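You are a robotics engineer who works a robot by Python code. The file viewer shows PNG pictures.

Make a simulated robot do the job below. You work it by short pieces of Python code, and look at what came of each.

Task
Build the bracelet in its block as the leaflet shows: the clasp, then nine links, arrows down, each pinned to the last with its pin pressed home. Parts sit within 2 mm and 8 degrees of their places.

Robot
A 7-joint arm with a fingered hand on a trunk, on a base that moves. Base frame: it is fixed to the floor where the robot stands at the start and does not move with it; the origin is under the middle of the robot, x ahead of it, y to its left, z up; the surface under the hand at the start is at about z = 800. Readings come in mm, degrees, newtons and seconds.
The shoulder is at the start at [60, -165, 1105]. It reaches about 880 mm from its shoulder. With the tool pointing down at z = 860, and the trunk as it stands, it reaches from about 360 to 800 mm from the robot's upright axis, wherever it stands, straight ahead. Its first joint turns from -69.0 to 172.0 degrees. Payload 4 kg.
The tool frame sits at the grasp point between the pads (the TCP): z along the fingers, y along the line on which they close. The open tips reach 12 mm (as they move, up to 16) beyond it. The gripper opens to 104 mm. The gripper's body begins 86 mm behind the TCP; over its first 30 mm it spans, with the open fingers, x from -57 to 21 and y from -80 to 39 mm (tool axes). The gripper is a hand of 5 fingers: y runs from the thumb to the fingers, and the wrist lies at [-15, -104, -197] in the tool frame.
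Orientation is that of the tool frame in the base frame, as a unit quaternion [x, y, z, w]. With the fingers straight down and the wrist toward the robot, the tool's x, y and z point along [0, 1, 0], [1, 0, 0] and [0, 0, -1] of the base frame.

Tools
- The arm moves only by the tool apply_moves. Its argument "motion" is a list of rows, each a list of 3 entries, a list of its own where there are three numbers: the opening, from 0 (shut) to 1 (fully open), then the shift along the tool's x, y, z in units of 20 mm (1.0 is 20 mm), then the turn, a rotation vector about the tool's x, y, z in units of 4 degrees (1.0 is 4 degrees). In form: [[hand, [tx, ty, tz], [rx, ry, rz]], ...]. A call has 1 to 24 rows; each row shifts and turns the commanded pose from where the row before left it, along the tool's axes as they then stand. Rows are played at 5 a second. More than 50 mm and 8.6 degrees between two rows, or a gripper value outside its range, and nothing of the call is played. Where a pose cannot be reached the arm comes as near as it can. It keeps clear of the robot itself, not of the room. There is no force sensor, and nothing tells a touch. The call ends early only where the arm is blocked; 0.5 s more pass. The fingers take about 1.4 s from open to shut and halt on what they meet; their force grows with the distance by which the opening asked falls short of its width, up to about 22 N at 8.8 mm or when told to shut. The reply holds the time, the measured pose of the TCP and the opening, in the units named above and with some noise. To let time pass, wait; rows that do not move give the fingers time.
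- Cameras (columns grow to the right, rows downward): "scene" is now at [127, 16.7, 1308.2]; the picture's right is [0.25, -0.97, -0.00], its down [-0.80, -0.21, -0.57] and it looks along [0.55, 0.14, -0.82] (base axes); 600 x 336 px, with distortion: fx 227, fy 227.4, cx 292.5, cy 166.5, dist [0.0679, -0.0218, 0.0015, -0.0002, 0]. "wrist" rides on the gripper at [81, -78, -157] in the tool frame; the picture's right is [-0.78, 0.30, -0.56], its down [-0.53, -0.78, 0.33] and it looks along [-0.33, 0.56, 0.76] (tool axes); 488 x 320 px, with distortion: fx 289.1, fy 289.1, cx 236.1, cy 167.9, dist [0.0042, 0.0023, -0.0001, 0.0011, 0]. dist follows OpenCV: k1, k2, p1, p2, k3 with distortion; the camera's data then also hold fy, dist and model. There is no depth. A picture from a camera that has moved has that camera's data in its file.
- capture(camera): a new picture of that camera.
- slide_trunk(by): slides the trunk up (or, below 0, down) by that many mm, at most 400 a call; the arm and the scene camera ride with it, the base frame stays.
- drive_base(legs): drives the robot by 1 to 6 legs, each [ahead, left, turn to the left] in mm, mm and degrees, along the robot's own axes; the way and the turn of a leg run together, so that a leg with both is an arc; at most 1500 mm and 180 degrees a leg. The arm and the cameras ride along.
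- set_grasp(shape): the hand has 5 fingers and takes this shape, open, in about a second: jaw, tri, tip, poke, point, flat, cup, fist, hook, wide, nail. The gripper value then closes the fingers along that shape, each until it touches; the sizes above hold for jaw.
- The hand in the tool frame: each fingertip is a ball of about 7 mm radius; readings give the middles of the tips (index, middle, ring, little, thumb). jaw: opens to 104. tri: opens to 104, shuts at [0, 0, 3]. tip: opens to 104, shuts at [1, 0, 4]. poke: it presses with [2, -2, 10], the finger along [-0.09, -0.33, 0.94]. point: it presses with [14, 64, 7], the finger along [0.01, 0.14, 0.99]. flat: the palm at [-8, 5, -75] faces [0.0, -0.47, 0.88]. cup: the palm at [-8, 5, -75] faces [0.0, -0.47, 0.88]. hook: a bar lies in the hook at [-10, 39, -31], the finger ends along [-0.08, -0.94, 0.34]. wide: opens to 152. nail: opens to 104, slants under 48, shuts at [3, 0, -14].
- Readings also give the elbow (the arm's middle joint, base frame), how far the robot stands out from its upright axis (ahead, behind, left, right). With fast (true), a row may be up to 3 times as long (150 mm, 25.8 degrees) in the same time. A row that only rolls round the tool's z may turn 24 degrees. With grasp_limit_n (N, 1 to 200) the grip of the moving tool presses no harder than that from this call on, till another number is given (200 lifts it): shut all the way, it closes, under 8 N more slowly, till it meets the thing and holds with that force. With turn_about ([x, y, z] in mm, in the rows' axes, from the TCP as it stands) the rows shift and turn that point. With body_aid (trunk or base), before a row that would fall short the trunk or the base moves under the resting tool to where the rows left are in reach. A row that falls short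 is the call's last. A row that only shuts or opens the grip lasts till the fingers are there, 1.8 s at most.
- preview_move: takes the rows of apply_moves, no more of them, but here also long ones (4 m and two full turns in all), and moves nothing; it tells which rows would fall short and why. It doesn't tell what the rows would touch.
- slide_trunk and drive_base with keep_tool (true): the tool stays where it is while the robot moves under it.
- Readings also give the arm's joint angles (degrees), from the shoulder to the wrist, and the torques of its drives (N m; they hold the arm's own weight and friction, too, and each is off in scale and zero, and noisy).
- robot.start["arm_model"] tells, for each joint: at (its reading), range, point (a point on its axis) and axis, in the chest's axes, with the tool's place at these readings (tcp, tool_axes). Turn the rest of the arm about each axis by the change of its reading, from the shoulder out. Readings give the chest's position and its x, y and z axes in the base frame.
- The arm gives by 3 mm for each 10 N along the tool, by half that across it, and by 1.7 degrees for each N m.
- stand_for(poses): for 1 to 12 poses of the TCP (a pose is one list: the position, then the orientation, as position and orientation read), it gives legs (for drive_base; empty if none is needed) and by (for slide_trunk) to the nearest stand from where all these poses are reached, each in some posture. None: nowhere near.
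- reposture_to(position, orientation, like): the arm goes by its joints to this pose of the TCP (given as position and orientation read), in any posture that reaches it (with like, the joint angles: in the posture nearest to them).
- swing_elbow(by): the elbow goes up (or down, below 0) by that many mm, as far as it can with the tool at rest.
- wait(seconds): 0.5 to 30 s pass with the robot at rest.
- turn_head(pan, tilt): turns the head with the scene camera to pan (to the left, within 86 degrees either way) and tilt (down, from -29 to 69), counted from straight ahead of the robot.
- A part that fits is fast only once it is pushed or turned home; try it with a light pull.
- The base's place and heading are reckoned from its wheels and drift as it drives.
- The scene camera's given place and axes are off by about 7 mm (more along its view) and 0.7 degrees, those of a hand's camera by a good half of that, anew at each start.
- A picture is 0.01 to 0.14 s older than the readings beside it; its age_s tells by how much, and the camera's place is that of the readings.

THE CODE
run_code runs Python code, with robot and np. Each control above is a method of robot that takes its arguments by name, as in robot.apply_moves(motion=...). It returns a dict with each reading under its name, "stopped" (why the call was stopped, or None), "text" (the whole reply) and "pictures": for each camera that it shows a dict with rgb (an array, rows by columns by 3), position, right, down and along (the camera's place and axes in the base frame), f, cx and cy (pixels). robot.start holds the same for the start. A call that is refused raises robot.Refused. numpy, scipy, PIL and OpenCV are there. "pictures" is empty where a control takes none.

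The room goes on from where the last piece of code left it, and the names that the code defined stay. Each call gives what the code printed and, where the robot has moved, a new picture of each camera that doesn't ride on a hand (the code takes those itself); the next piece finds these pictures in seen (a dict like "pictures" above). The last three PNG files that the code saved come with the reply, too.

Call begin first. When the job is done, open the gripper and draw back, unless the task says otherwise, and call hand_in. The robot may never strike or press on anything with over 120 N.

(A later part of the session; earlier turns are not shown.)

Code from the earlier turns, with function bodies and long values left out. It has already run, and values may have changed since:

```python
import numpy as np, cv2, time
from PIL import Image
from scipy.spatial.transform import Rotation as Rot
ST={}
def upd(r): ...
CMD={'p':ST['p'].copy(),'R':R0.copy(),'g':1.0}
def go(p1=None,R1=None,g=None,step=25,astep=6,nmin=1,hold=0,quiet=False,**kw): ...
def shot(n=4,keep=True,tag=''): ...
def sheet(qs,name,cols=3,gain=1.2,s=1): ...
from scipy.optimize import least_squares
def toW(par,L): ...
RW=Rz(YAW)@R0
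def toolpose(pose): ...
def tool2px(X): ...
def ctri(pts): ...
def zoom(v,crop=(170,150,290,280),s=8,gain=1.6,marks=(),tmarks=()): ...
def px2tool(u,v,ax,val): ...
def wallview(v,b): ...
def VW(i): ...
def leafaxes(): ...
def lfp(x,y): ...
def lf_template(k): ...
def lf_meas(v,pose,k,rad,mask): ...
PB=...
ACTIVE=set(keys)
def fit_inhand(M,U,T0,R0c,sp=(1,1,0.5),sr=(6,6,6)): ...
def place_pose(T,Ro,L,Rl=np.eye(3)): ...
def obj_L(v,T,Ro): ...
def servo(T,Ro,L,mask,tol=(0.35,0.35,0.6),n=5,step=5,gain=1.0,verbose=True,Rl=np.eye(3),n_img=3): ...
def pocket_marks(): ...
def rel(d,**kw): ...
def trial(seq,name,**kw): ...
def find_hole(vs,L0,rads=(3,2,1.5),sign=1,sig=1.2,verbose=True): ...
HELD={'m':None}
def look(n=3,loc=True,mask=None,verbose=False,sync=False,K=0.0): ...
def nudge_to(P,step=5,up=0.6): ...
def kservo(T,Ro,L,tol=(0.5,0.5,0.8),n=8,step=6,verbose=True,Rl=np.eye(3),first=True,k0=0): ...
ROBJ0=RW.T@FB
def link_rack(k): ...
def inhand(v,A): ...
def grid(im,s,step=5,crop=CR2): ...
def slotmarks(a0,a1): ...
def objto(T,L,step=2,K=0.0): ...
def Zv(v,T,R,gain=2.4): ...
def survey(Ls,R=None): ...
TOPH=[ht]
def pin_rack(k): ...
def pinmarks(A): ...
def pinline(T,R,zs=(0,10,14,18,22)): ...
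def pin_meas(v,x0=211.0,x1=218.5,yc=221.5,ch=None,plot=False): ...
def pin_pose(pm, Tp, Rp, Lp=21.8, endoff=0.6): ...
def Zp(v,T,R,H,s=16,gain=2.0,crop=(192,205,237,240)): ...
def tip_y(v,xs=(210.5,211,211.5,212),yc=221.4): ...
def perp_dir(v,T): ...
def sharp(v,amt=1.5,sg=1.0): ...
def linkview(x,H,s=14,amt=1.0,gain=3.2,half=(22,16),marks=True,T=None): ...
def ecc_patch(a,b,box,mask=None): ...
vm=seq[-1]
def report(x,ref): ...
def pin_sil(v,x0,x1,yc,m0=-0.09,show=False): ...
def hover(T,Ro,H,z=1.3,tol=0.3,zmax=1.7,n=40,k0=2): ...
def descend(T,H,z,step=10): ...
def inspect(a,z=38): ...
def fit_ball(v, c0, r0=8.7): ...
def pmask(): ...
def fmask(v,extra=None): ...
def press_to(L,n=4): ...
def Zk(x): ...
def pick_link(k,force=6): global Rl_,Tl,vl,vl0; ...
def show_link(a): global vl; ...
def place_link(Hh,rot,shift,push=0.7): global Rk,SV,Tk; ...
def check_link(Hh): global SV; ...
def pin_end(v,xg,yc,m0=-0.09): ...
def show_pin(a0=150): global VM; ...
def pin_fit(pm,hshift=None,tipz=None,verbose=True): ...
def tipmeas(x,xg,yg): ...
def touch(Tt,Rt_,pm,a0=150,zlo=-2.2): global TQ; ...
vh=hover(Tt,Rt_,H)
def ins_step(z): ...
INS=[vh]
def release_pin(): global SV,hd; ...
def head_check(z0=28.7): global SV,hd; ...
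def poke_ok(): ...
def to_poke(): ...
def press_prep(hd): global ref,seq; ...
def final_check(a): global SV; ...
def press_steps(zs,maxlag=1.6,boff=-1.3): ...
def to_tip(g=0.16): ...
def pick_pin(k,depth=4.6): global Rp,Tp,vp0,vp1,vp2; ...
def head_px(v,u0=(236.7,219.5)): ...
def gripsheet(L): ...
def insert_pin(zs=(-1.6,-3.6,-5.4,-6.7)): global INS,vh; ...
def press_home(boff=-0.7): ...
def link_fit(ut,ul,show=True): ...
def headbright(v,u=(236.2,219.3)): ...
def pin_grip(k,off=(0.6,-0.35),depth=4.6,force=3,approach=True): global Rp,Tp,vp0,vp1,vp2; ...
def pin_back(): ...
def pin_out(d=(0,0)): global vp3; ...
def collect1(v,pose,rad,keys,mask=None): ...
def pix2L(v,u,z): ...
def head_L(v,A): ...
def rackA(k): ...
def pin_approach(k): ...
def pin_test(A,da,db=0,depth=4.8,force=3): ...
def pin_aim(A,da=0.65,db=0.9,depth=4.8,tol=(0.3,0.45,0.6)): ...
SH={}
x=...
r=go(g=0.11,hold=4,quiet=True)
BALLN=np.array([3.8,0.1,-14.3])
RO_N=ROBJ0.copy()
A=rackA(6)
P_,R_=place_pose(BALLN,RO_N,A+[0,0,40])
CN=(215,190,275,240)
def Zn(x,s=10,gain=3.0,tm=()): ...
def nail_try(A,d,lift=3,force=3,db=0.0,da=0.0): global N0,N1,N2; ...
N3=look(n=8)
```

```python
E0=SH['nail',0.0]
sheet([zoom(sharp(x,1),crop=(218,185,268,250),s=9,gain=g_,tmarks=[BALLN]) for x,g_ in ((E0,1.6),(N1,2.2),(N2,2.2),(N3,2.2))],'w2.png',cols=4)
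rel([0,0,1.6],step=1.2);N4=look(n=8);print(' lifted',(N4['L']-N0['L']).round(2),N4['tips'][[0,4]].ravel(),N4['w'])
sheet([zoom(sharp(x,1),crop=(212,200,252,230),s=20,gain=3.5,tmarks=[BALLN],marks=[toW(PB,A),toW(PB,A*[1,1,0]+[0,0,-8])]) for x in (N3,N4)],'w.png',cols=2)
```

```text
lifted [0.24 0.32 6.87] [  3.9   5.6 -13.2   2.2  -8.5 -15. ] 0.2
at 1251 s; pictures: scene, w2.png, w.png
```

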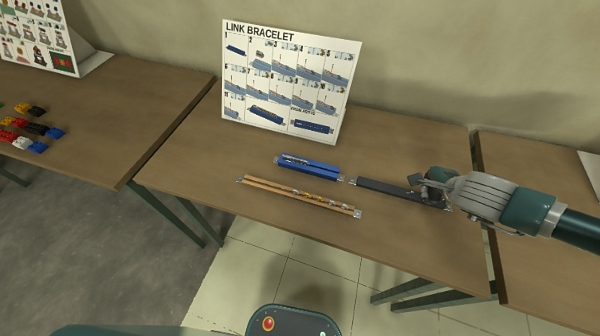

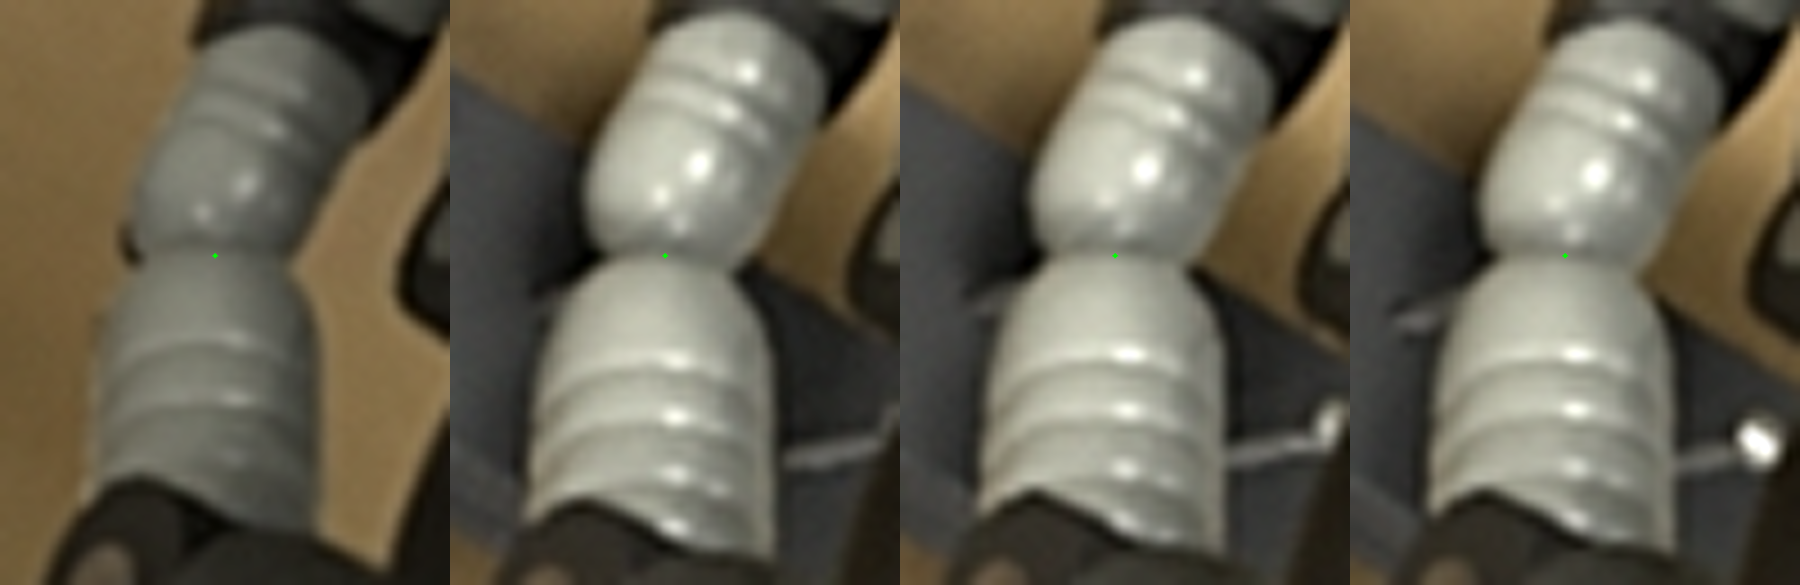

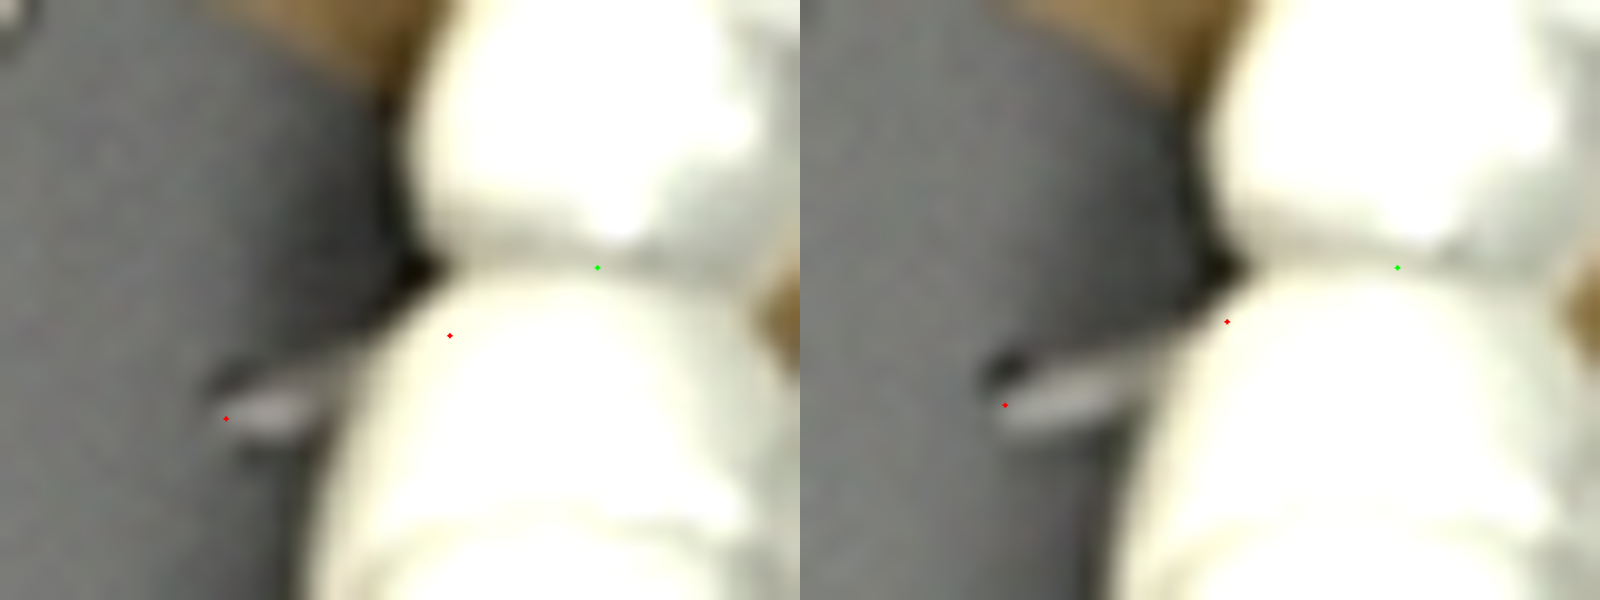

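```python
L=[]
for dz in (2.5,3,4):
    rel([0,0,dz],step=1.2);x=look(n=8);L.append(x);print((x['L']-N0['L']).round(2),x['tips'][[0,4]].ravel(),x['w'])
sheet([zoom(sharp(x,1),crop=(208,200,248,230),s=15,gain=3.2,tmarks=[BALLN+[0,0,z] for z in (0,5,26.5)],marks=[toW(PB,A*[1,1,0]+[0,0,-8])]) for x in L],'w.png',cols=3)
```

```text
[-0.15 -0.55  9.52] [  3.9   5.6 -13.2   2.2  -8.5 -15. ] 0.2
[ 0.87  0.22 12.23] [  3.9   5.6 -13.2   2.2  -8.5 -15. ] 0.2
[-0.15 -0.83 16.58] [  3.9   5.6 -13.2   2.2  -8.5 -15. ] 0.2
at 1255 s; pictures: scene, w.png
```

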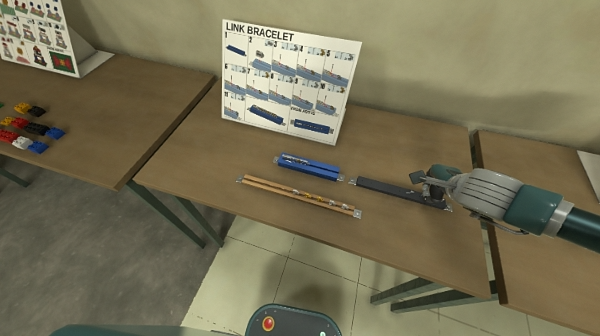

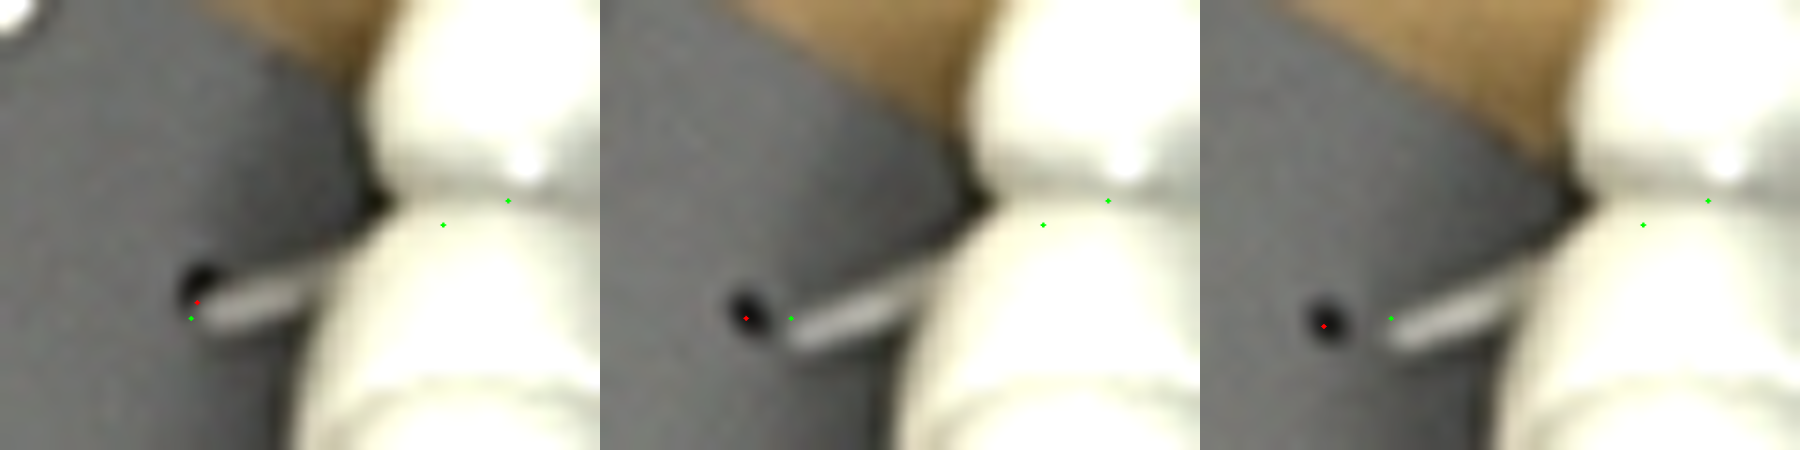

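```python
ACTIVE.add(('rh',6))
hmN=np.zeros((320,488),np.uint8);cv2.line(hmN,(219,222),(240,215),1,9);HELD['m']=hmN
rel([0,0,25],step=8)
Tt=px2tool(220.3,222.0,2,BALLN[2]+26.3);Rt_=RO_N.copy();print(Tt)
P_,R_=place_pose(Tt,Rt_,[170,-12,30]);go(P_,R_,step=20,quiet=True)
VM=[]
for L in ([150,-14,7],[146,-13,5]):
    P_,R_=place_pose(Tt,Rt_,L);go(P_,R_,step=10,quiet=True);VM.append(look(n=8,K=0.6));print(obj_L(VM[-1],Tt,Rt_)[0].round(2))
sheet([zoom(sharp(x,1),crop=(208,200,248,235),s=20,gain=2.6,tmarks=[Tt,BALLN+[0,0,5]]) for x in VM],'w.png',cols=2)
```

```text
[ 3.48108083 -0.82968087 12.        ]
[149.43 -13.29   6.69]
[146.05 -12.65   4.43]
at 1262 s; pictures: scene, w.png
```

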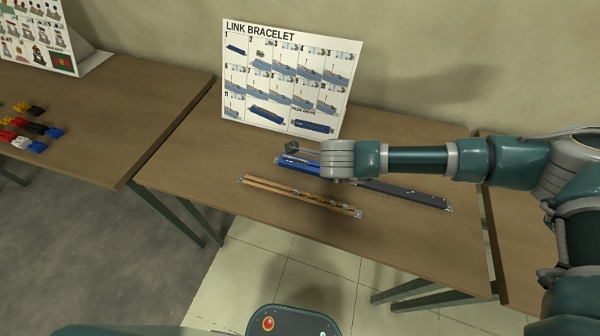

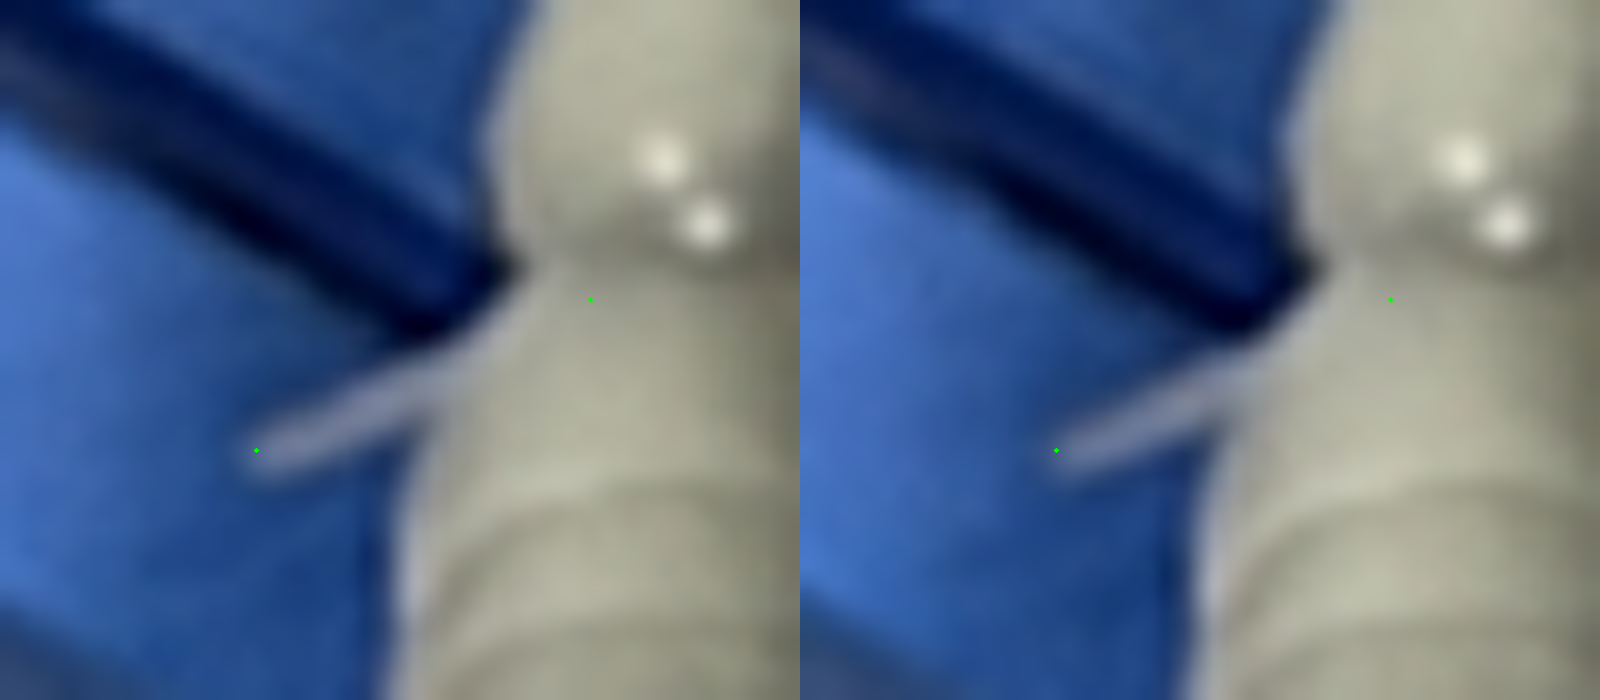

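```python
from scipy.special import erf
def seg_fit(v,u0,ang0,ln=6.0,w=1.38,sg=0.85,fixang=0.08,hw=4.2):
    a=v['rgb'].astype(np.float32);u0=np.array(u0,float);x=np.array([0,0,0.])
    for it in range(2):
        d=np.array([np.cos(ang0),np.sin(ang0)]);nn=np.array([-d[1],d[0]])
        yy,xx=np.mgrid[int(u0[1])-14:int(u0[1])+15,int(u0[0])-14:int(u0[0])+15];P=np.stack([xx.ravel(),yy.ravel()],1)-u0
        s=P@d;t=P@nn;m=(s>-4)&(s<ln)&(abs(t)<hw);s=s[m];t=t[m];Y=a[yy.ravel()[m],xx.ravel()[m]]
        def res(x):
            tt=t-x[1]-x[2]*(s-x[0]);e=[0.5*(1+erf((tt-o)/sg/2**.5)) for o in(-w,0,w)];E=0.5*(1+erf((s-x[0])/1.0/2**.5))
            B=np.stack([np.ones_like(s),s,t,(e[0]-e[1])*E,(e[1]-e[2])*E],1)
            return np.r_[(Y-B@np.linalg.lstsq(B,Y,rcond=None)[0]).ravel()/2,x[2]/fixang]
        r=least_squares(res,np.zeros(3),x_scale=[1,1,.1]);x=r.x;u0=u0+d*x[0]+nn*x[1];ang0=ang0+x[2]
    return np.array([u0[0],u0[1],ang0,np.sqrt(np.mean(r.fun**2))*2])
M=[seg_fit(x,(220.3,222.3),-0.42) for x in VM];print(np.round(M,2))
sm=np.mean(M,0)
def touchN(Tt,sm,a0=150,b0=-13,zlo=-2.0):
    global TQ
    TL=np.array([a0,b0,0.]);kservo(Tt,Rt_,TL+[0,0,4],tol=(1.5,1.2,0.8),n=4,step=8,verbose=False)
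    x=look(n=8);m0=seg_fit(x,sm[:2],sm[2]);d=np.array([np.cos(m0[2]),np.sin(m0[2])]);TQ=[x];z=1.6
    def line(x,zc):
        m=seg_fit(x,m0[:2],m0[2]);e=m[:2]-m0[:2];l=obj_L(x,Tt,Rt_)[0];o=(e@d,e@[-d[1],d[0]])
        print('cmd',round(zc,2),'z',l[2].round(2),'along,across',np.round(o,2),'idx',ecc_patch(TQ[0],x,(236,192,252,208)).round(2),'thb',ecc_patch(TQ[0],x,(230,220,248,236)).round(2),x['tq'][0]);return o,l[2]
    line(x,4)
    while z>zlo:
        go(toW(PB,TL+[0,0,z])-x['Rt']@Tt,step=2,quiet=True);x=look(n=8,K=0.15 if z>0.6 else 0);TQ.append(x);o,zz=line(x,z)
        if np.hypot(*o)>0.42: break
        z-=0.45
    x=objto(Tt,TL+[0,0,3.5]);x=look(n=8);TQ.append(x);line(x,3.5)
    sheet([zoom(sharp(a,1),crop=(212,205,247,232),s=14,gain=2.6,tmarks=[Tt]) for a in ([TQ[0]]+TQ[-5:])],'w.png',cols=3)
Tt=px2tool(sm[0],sm[1],2,12.0);print(Tt)
touchN(Tt,sm)
```

```text
[[220.39 221.91  -0.39   1.57]
 [220.78 221.78  -0.41   1.71]]
[ 3.30943418 -0.61332488 12.        ]
cmd 4 z 4.08 along,across [-0.  0.] idx [0. 0.] thb [0. 0.] 18.01
cmd 1.6 z 0.97 along,across [ 0.91 -0.33] idx [0.13 0.02] thb [-0.03  0.02] 17.56
cmd 3.5 z 2.67 along,across [0.12 0.04] idx [0.03 0.07] thb [-0.06  0.03] 18.12
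at 1266 s; pictures: scene, w.png
```

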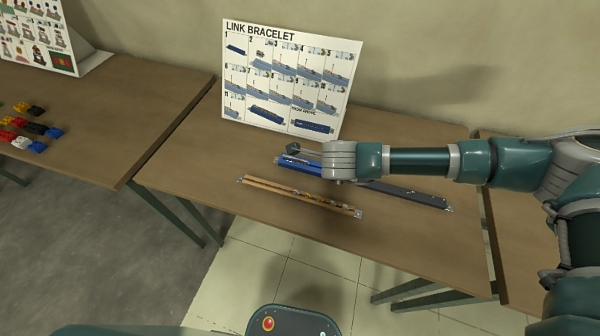

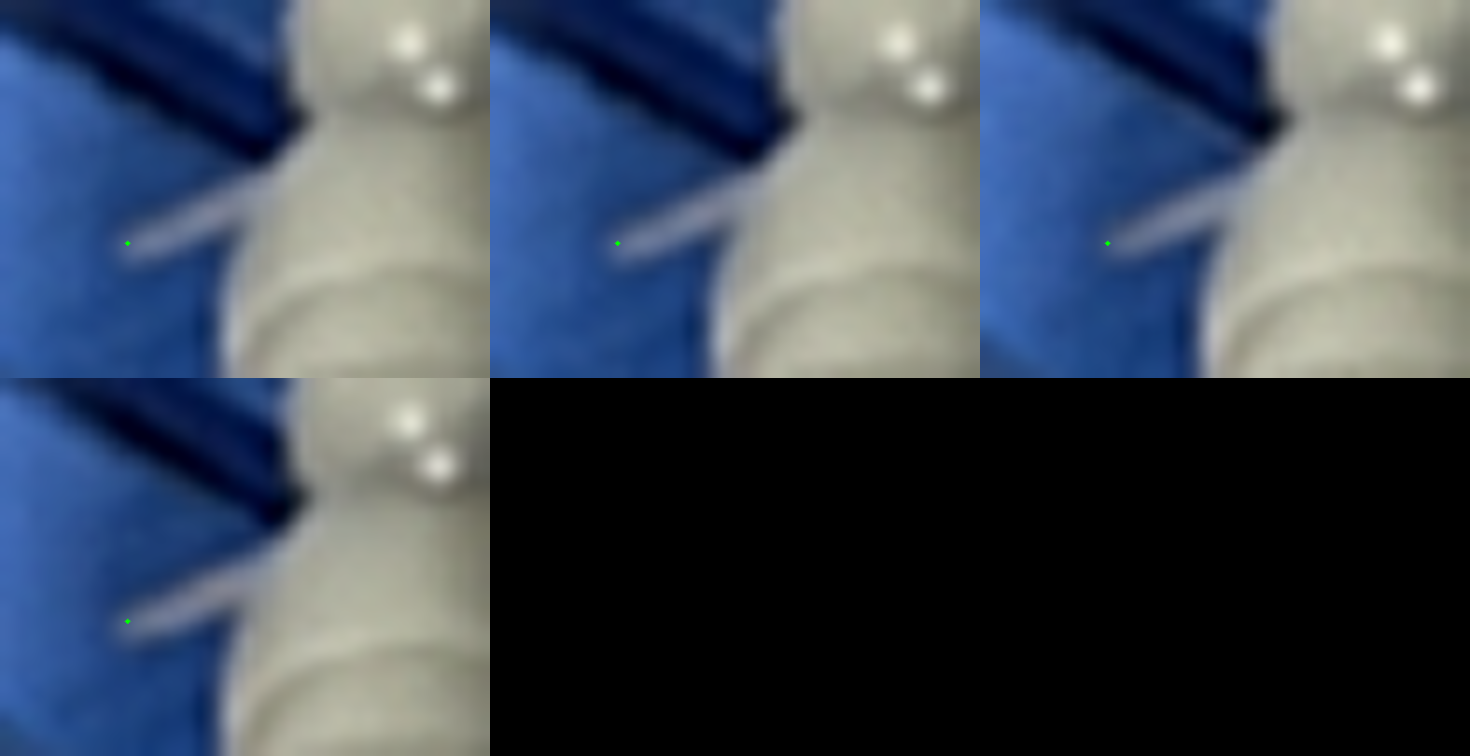

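```python
def touchN(Tt,sm,a0=150,b0=-13,zlo=-2.0,z0=1.6,thr=0.75):
    global TQ,TLOG
    TL=np.array([a0,b0,0.]);kservo(Tt,Rt_,TL+[0,0,z0+2.4],tol=(1.5,1.2,0.8),n=4,step=8,verbose=False)
    x=look(n=8);m0=seg_fit(x,sm[:2],sm[2]);d=np.array([np.cos(m0[2]),np.sin(m0[2])]);TQ=[x];z=z0;TLOG=[];print('m0',m0.round(2))
    def line(x,zc):
        m=seg_fit(x,m0[:2],m0[2]);e=m[:2]-m0[:2];l=obj_L(x,Tt,Rt_)[0];o=(e@d,e@[-d[1],d[0]]);TLOG.append((l[2],*o))
        print('cmd',round(zc,2),'z',l[2].round(2),'along,across',np.round(o,2),'idx',ecc_patch(TQ[0],x,(236,192,252,208)).round(2),'thb',ecc_patch(TQ[0],x,(230,220,248,236)).round(2),x['tq'][0]);return o,l[2]
    line(x,z0+2.4)
    while z>zlo:
        go(toW(PB,TL+[0,0,z])-x['Rt']@Tt,step=2,quiet=True);x=look(n=8,K=0.15 if z>z0-1 else 0);TQ.append(x);o,zz=line(x,z)
        if np.hypot(*o)>thr: break
        z-=0.4
    for i in range(2):
        x=objto(Tt,TL+[0,0,z0+2+i]);x=look(n=8);TQ.append(x);line(x,z0+2+i)
    sheet([zoom(sharp(a,1),crop=(212,205,247,232),s=14,gain=2.6,tmarks=[Tt]) for a in ([TQ[0]]+TQ[-5:])],'w.png',cols=3)
touchN(Tt,sm,z0=3.2)
```

```text
m0 [220.78 221.98  -0.4    1.77]
cmd 5.6 z 5.94 along,across [-0.06 -0.1 ] idx [0. 0.] thb [0. 0.] 18.04
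cmd 3.2 z 3.07 along,across [ 0.24 -0.17] idx [0.16 0.08] thb [0.02 0.01] 18.32
cmd 2.8 z 3.58 along,across [ 0.32 -0.17] idx [0.18 0.04] thb [0.02 0.01] 18.27
cmd 2.4 z 1.94 along,across [ 0.18 -0.24] idx [0.18 0.09] thb [0.04 0.01] 18.27
cmd 2.0 z 1.5 along,across [-1.4   1.61] idx [0.24 0.11] thb [0.08 0.04] 17.61
cmd 5.2 z 4.32 along,across [ 0.07 -0.01] idx [ 0.13 -0.02] thb [-0.04  0.02] 17.86
cmd 6.2 z 5.9 along,across [-0.19 -0.08] idx [ 0.06 -0.08] thb [-0.05  0.04] 18.02
at 1276 s; pictures: scene, w.png
```

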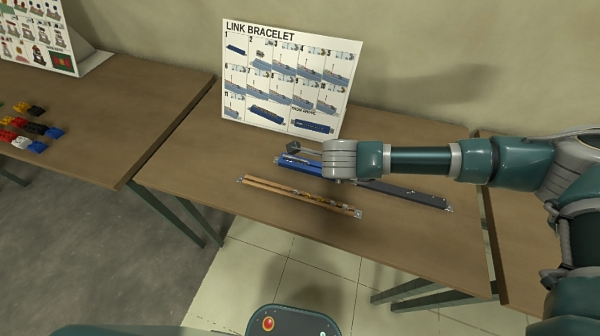

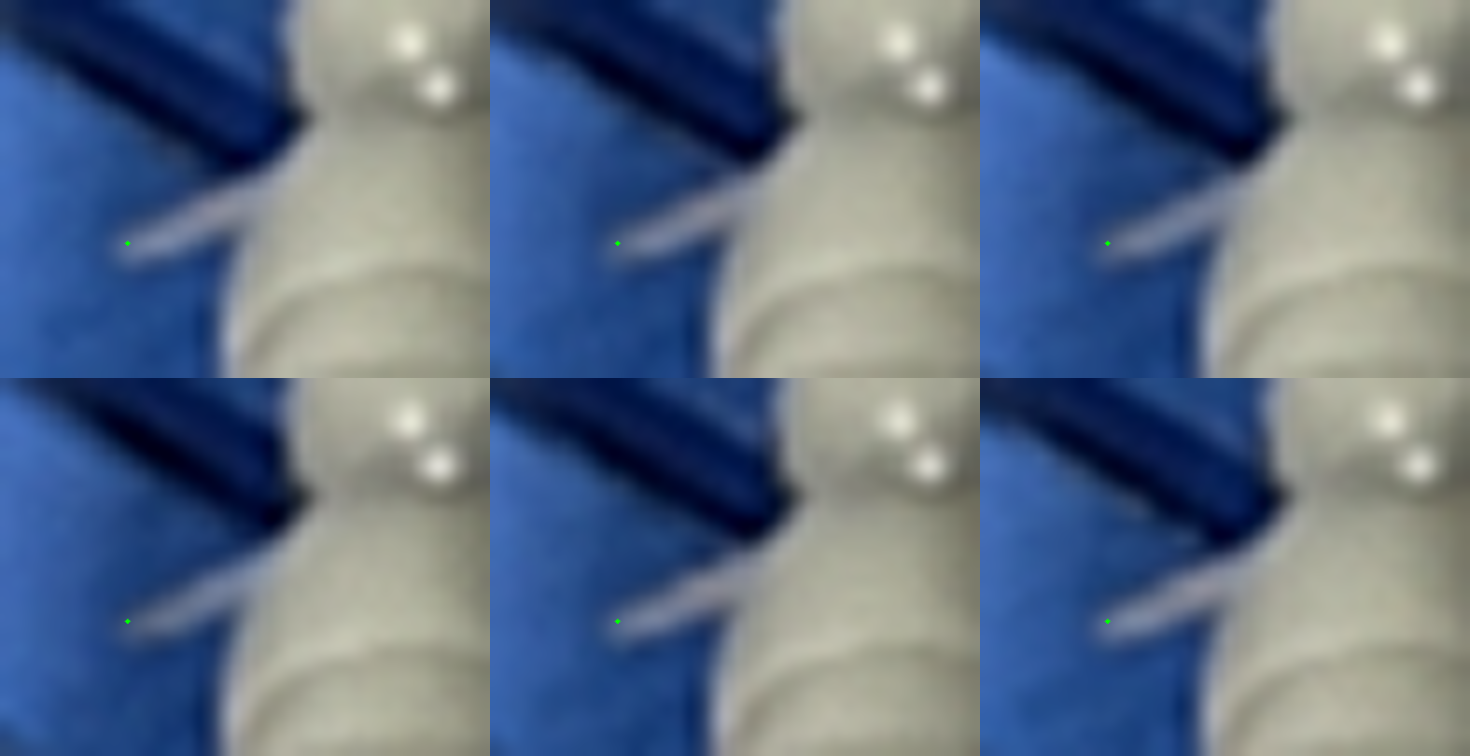

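```python
def seg_fit(v,u0,ang0,ln=6.0,w=1.38,sg=0.9,fixang=0.05,hw=4.0,ch='ratio'):
    a=v['rgb'].astype(np.float32);u0=np.array(u0,float)
    im=a[...,0]/(a[...,2]+1)*100 if ch=='ratio' else ch(a)
    for it in range(2):
        d=np.array([np.cos(ang0),np.sin(ang0)]);nn=np.array([-d[1],d[0]])
        yy,xx=np.mgrid[int(u0[1])-14:int(u0[1])+15,int(u0[0])-14:int(u0[0])+15];P=np.stack([xx.ravel(),yy.ravel()],1)-u0
        s=P@d;t=P@nn;m=(s>-4)&(s<ln)&(abs(t)<hw);s=s[m];t=t[m];Y=im[yy.ravel()[m],xx.ravel()[m]]
        def res(x):
            tt=t-x[1]-x[2]*(s-x[0]);e=[0.5*(1+erf((tt-o)/sg/2**.5)) for o in(-w,w)];E=0.5*(1+erf((s-x[0])/1.1/2**.5))
            B=np.stack([np.ones_like(s),s,t,(e[0]-e[1])*E],1)
            return np.r_[(Y-B@np.linalg.lstsq(B,Y,rcond=None)[0]).ravel()/2,x[2]/fixang]
        r=least_squares(res,np.zeros(3),x_scale=[1,1,.1]);x=r.x;u0=u0+d*x[0]+nn*x[1];ang0=ang0+x[2]
    return np.array([u0[0],u0[1],ang0,np.sqrt(np.mean(r.fun**2))*2])
for x in VM+TQ: print(obj_L(x,Tt,Rt_)[0][2].round(2),seg_fit(x,sm[:2],sm[2]).round(2))
touchN(Tt,sm,z0=2.0,zlo=-0.5,thr=1.1)
def ratio_img(x,crop=(212,205,247,232),s=14):
    a=x['rgb'].astype(np.float32);r=np.clip((a[...,0]/(a[...,2]+1)-0.15)*400,0,255).astype(np.uint8);y=dict(x);y['rgb']=np.dstack([r]*3);return zoom(y,crop=crop,s=s,gain=1,tmarks=[Tt])
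sheet([ratio_img(a) for a in ([TQ[0]]+TQ[-5:])],'w2.png',cols=3,gain=1)
```

```text
6.69 [220.32 222.36  -0.36   2.61]
4.43 [220.42 222.25  -0.36   3.17]
5.94 [220.4  222.43  -0.37   2.74]
3.07 [220.6  222.33  -0.35   3.38]
3.58 [220.6  222.32  -0.35   3.26]
1.94 [220.4  222.4   -0.33   2.83]
1.5 [220.94 222.44  -0.36   3.29]
4.32 [220.59 222.33  -0.35   3.38]
5.9 [220.41 222.45  -0.37   3.  ]
m0 [220.54 222.39  -0.36   3.26]
cmd 4.4 z 4.12 along,across [-0.    0.01] idx [0. 0.] thb [0. 0.] 18.27
cmd 2.0 z 1.74 along,across [ 0.34 -0.04] idx [0.09 0.05] thb [0.04 0.02] 17.97
cmd 1.6 z 1.58 along,across [ 0.14 -0.11] idx [0.12 0.06] thb [ 0.1  -0.02] 17.92
cmd 1.2 z 1.28 along,across [-0.59  0.18] idx [0.1  0.03] thb [ 0.1  -0.09] 17.73
cmd 0.8 z 1.05 along,across [-1.56  1.29] idx [ 0.13 -0.05] thb [ 0.16 -0.11] 17.41
cmd 4.0 z 3.33 along,across [-1.05  0.82] idx [-0.04  0.03] thb [ 0.12 -0.08] 18.14
cmd 5.0 z 5.03 along,across [-1.12  0.91] idx [-0.15  0.05] thb [ 0.07 -0.04] 17.95
at 1285 s; pictures: scene, w.png, w2.png
```

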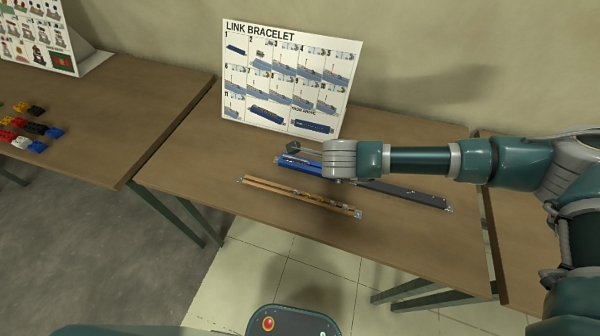

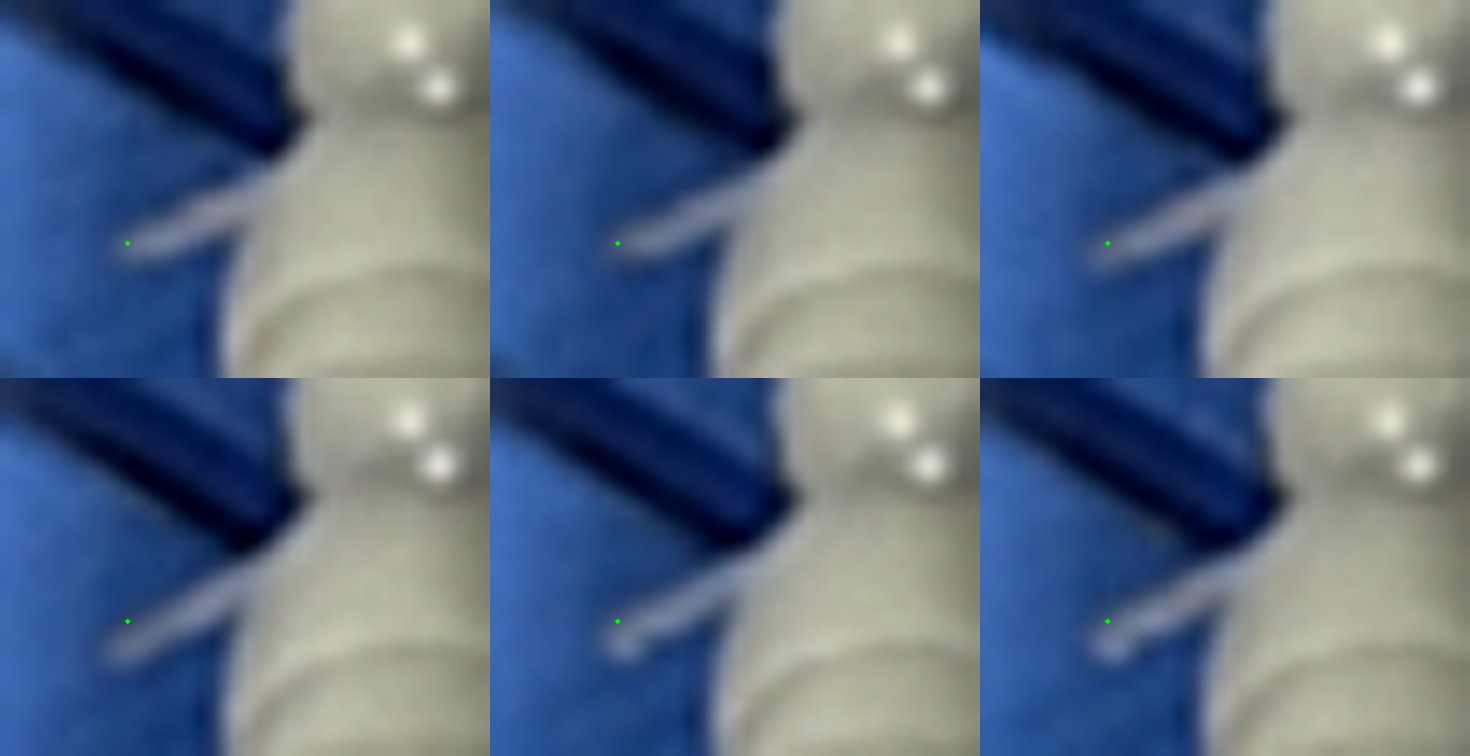

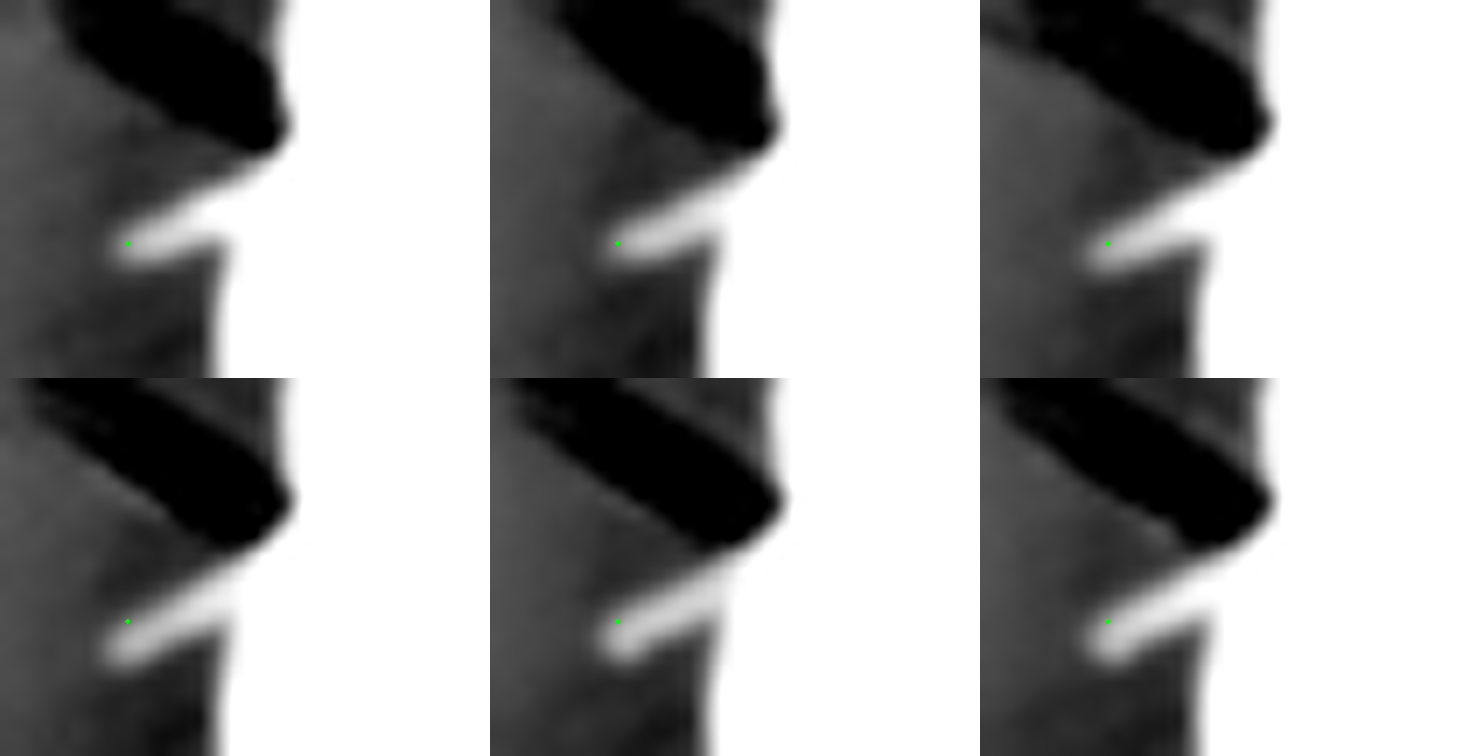

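```python
ZT=13.85
def nail_meas(u0,Ls=([150,-14,6],[143,-13,4],[135,-14,5])):
    global VM
    VM=[];M=[]
    for L in Ls:
        objto(Tt,np.array(L,float),step=10);x=look(n=8);VM.append(x);m=seg_fit(x,u0,-0.40);M.append(m)
    print(np.round(M,2).tolist());return np.median(M,0)
def nail_pose(m,zt=None):
    T=px2tool(m[0],m[1],2,ZT if zt is None else zt)
    # head: on the pin's image line, near the nail pinch
    zh=T[2]-21.3;d=np.array([np.cos(m[2]),np.sin(m[2])]);nn=np.array([-d[1],d[0]])
    s=least_squares(lambda q:np.r_[((tool2px([q[0],q[1],zh])-m[:2])@nn)/0.7,(q[0]-3.8)/0.8,(q[1]-0.0)/0.7],[3.8,0]);hd_=np.array([*s.x,zh])
    ax=(hd_-T)/np.linalg.norm(hd_-T);z0=RO_N[:,2];rv=np.cross(z0,ax);R=Rot.from_rotvec(rv).as_matrix()@RO_N
    print('tip',T.round(2),'head',hd_.round(2),'tilt',np.degrees(RO_N.T@rv).round(1));return T,R
Tt=px2tool(219.8,223.5,2,ZT)
sm=nail_meas((219.8,223.5));Tt,Rt_=nail_pose(sm)
sheet([zoom(sharp(a,1),crop=(212,205,247,232),s=16,gain=2.6,tmarks=[Tt,Tt+Rt_[:,2]*8,Tt+Rt_[:,2]*21.3]) for a in VM],'w.png',cols=3)
```

```text
[[219.82, 223.72, -0.49, 1.68], [219.73, 223.8, -0.5, 1.87], [216.99, 226.57, -0.5, 2.16]]
tip [ 2.56 -1.42 13.85] head [ 3.78 -0.01 -7.45] tilt [-3.8 -3.3  0. ]
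at 1290 s; pictures: scene, w.png
```

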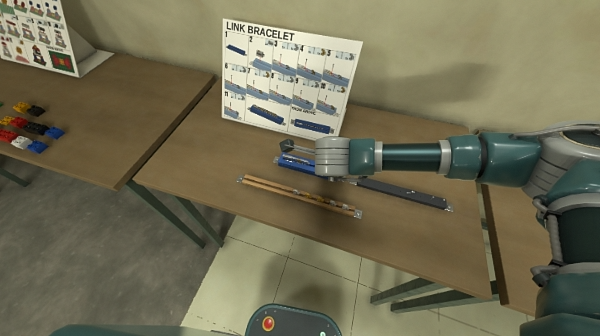

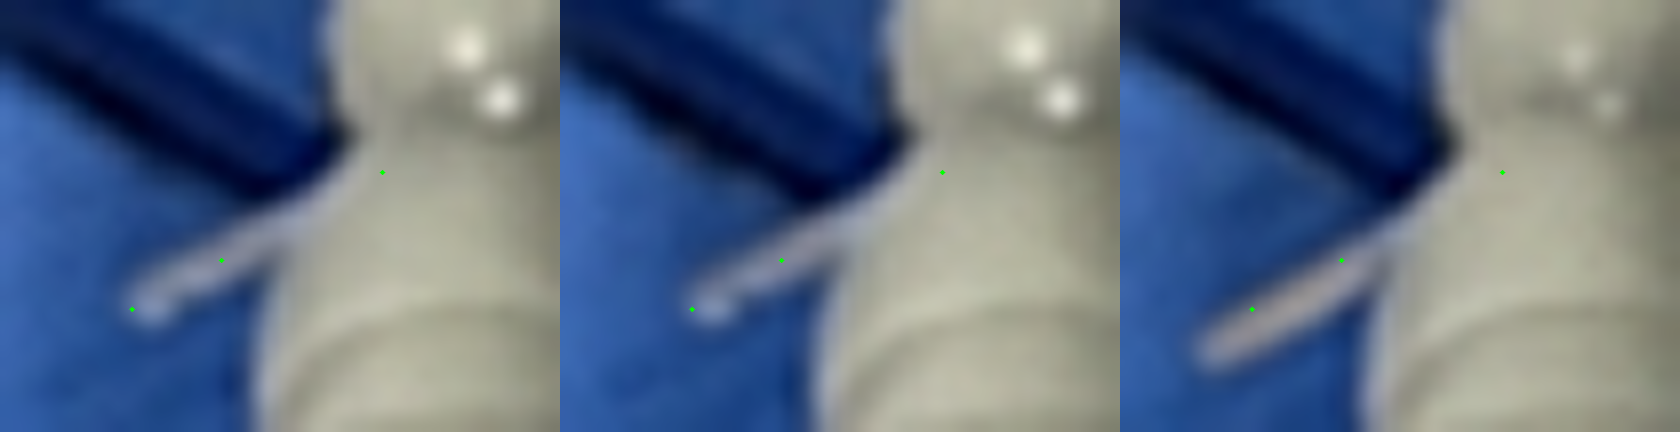

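```python
m=np.array([217.0,226.6,-0.5]);x0=VM[-1];L=[]
for i in range(10):
    rel([(-1)**i*3,0,0],step=3);x=look(n=4);m=seg_fit(x,m[:2],m[2]);L.append(x)
    print(ST['r']['t'],m.round(2),'idx',ecc_patch(x0,x,(236,192,252,208)).round(2),'thb',ecc_patch(x0,x,(230,220,248,236)).round(2),x['tips'][[0,4]].ravel())
sheet([zoom(sharp(a,1),crop=(208,205,247,235),s=12,gain=2.6,tmarks=[Tt]) for a in L[::4]],'w.png',cols=3)
```

```text
1290.8 [217.05 226.53  -0.5    2.23] idx [-0.09  0.18] thb [0.06 0.02] [  3.4   4.2 -12.9   3.4  -7.9 -15.1]
1292.0 [216.96 226.64  -0.52   2.16] idx [0.05 0.07] thb [ 0.05 -0.  ] [  3.4   4.2 -12.9   3.4  -7.9 -15.1]
1293.1 [217.1  226.58  -0.51   2.42] idx [-0.07  0.17] thb [0.09 0.02] [  3.4   4.2 -12.9   3.4  -7.9 -15.1]
1294.1 [217.08 226.59  -0.51   2.31] idx [0.01 0.02] thb [-0.02  0.01] [  3.4   4.2 -12.9   3.4  -7.9 -15.1]
1295.2 [217.04 226.57  -0.51   2.2 ] idx [-0.16  0.23] thb [0.03 0.01] [  3.4   4.2 -12.9   3.4  -7.9 -15.1]
1296.3 [216.26 225.81  -0.47   1.94] idx [-0.94 -0.29] thb [-0.45 -0.15] [  5.7   4.9 -12.8   3.4  -7.9 -15.1]
1297.4 [216.15 225.84  -0.45   2.16] idx [-0.77 -0.5 ] thb [-0.34 -0.13] [  5.7   4.9 -12.8   3.4  -7.9 -15.1]
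1298.4 [216.26 225.82  -0.47   2.46] idx [-0.73 -0.53] thb [-0.44 -0.15] [  5.7   4.9 -12.8   3.4  -7.9 -15.1]
1299.6 [216.28 225.75  -0.46   2.21] idx [-0.75 -0.45] thb [-0.35 -0.16] [  5.7   4.9 -12.8   3.4  -7.9 -15.1]
1300.7 [216.31 225.72  -0.45   2.17] idx [-0.71 -0.45] thb [-0.4  -0.15] [  5.7   4.9 -12.8   3.4  -7.9 -15.1]
at 1301 s; pictures: scene, w.png
```

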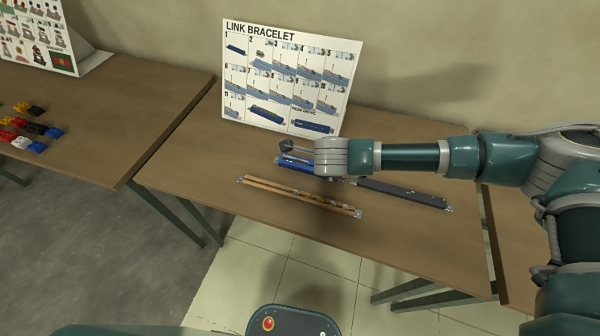

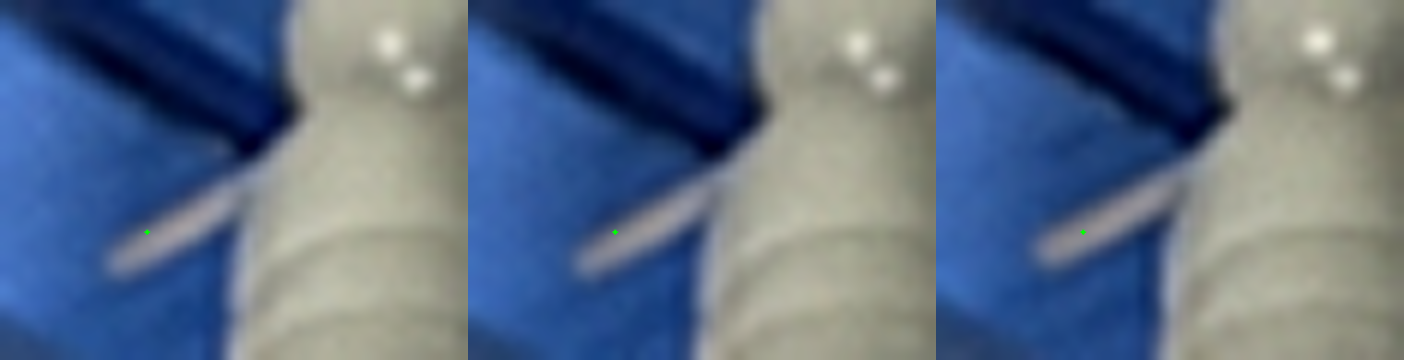

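```python
ZH=-7.45
def nail_pose(m,verbose=True):
    d=np.array([np.cos(m[2]),np.sin(m[2])]);nn=np.array([-d[1],d[0]])
    def geo(q):
        hd_=np.array([q[0],q[1],q[2]]);ax=np.array([q[3],q[4],1]);ax=ax/np.linalg.norm(ax);return hd_,hd_+21.3*ax,-ax
    def res(q):
        hd_,T,_=geo(q)
        return np.r_[(tool2px(T)-m[:2])/0.15,((tool2px(hd_)-m[:2])@nn)/0.9,(q[0]-3.8)/1.0,(q[1]+0.2)/0.8,(q[2]-ZH)/0.25]
    s=least_squares(res,[3.8,0,ZH,0,0]);hd_,T,ax=geo(s.x)
    z0=RO_N[:,2];rv=np.cross(z0,ax);rv*=np.arcsin(np.linalg.norm(rv))/np.linalg.norm(rv);R=Rot.from_rotvec(rv).as_matrix()@RO_N
    if verbose: print('tip',T.round(2),'head',hd_.round(2),'tilt',np.degrees(RO_N.T@rv).round(1),'chi',s.fun.round(1))
    return T,R
sm=m;Tt,Rt_=nail_pose(sm)
H=TOPH[-1].copy();H[2]=13.9;print(H)
rel([0,0,6],step=6)
def nail_check(L,n=2):
    global sm,Tt,Rt_,vm
    kservo(Tt,Rt_,np.array(L,float),tol=(2,1.5,1.5),n=n,step=12,verbose=False);vm=look(n=8)
    m=seg_fit(vm,sm[:2],sm[2]);print('pin px',m.round(2),'change',(m-sm)[:2].round(2));sm=m;Tt,Rt_=nail_pose(sm)
nail_check([115,-15,6])
nail_check([H[0]+18,-22,17])
Image.fromarray(zoom(sharp(vm,1),crop=(200,200,250,240),s=16,gain=2.6,tmarks=[Tt,Tt+Rt_[:,2]*8,Tt+Rt_[:,2]*21.3])).save('w.png')
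```

```text
tip [ 4.75 -4.19 13.47] head [ 3.41 -0.41 -7.45] tilt [-10.2   3.6   0. ] chi [-0.   0.  -0.3 -0.4 -0.3 -0. ]
[71.44252147 -0.31676922 13.9       ]
pin px [216.44 225.94  -0.5    1.86] change [0.14 0.22]
tip [ 4.6  -4.29 13.44] head [ 3.77 -0.22 -7.45] tilt [-11.    2.3   0. ] chi [-0.  0. -0. -0. -0. -0.]
pin px [216.17 226.09  -0.53   1.62] change [-0.28  0.15]
tip [ 4.79 -4.53 13.37] head [ 3.98 -0.11 -7.45] tilt [-12.    2.2   0. ] chi [0.  0.  0.1 0.2 0.1 0. ]
at 1305 s; pictures: scene, w.png
```

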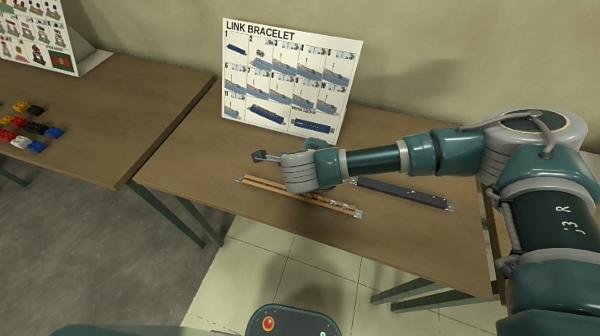

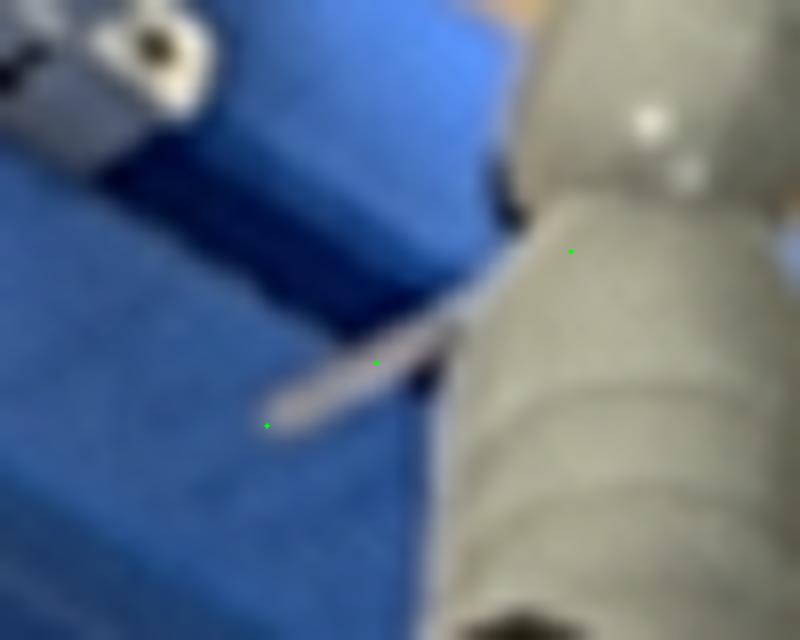

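```python
NI=(236,192,252,208);NT=(231,220,248,236)
def twitch(a,b): return np.r_[ecc_patch(a,b,NI),ecc_patch(a,b,NT)]
def Zq(x,s=14): return zoom(sharp(x,1),crop=(205,208,240,236),s=s,gain=2.0,tmarks=[Tt,Tt+Rt_[:,2]*8],marks=[toW(PB,H)])
def n_hover():
    global vh,INS
    rel([0,0,4],step=4)
    kservo(Tt,Rt_,H+[0,0,5],tol=(.8,.8,1),n=3,step=12)
    vh=hover(Tt,Rt_,H,z=1.4,tol=0.35);INS=[vh];tw=twitch(vm,vh);print('twitch',tw.round(2),(obj_L(vh,Tt,Rt_)[0]-H).round(2),vh['tq'][:3],vh['tips'][[0,4]].ravel(),vm['tips'][[0,4]].ravel())
    return np.nanmax(abs(tw))<0.45
def n_step(z):
    v=descend(Tt,H,z);INS.append(v);print(z,(obj_L(v,Tt,Rt_)[0]-H).round(2),'twitch',twitch(vh,v).round(2),v['tq'][:3])
if n_hover(): n_step(-1.5)
sheet([Zq(x,20) for x in INS],'w.png',cols=3)
```

```text
servo [[-0.86, -0.75, 1.02], [0.13, -0.73, -0.34]] rot [0.1 0.1 0. ] sd [0.05 0.06 0.11]
 hover 1 [[0.11, -0.08, 1.32]] mean [ 0.11 -0.08  1.32] sd [0. 0. 0.]
twitch [ 0.06  0.02  0.05 -0.06] [ 0.11 -0.02  1.39] [19.24, 0.27, 7.62] [  5.7   4.9 -12.8   3.4  -7.9 -15.1] [  5.7   4.9 -12.8   3.4  -7.9 -15.1]
-1.5 [-0.12  1.08 -0.57] twitch [ 0.17  0.04 -0.01  0.1 ] [18.75, -0.19, 7.6]
at 1311 s; pictures: scene
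```

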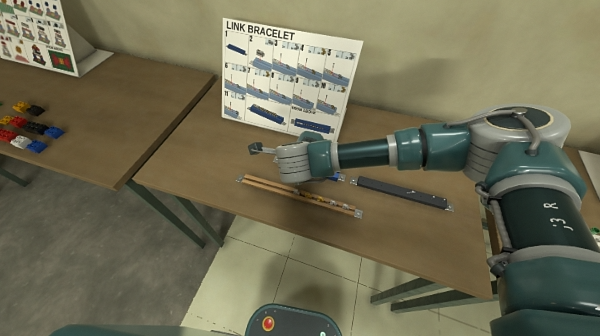

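```python
sheet([Zq(x,20) for x in INS],'w3.png',cols=2)
```

```text
at 1311 s; pictures: w3.png
```

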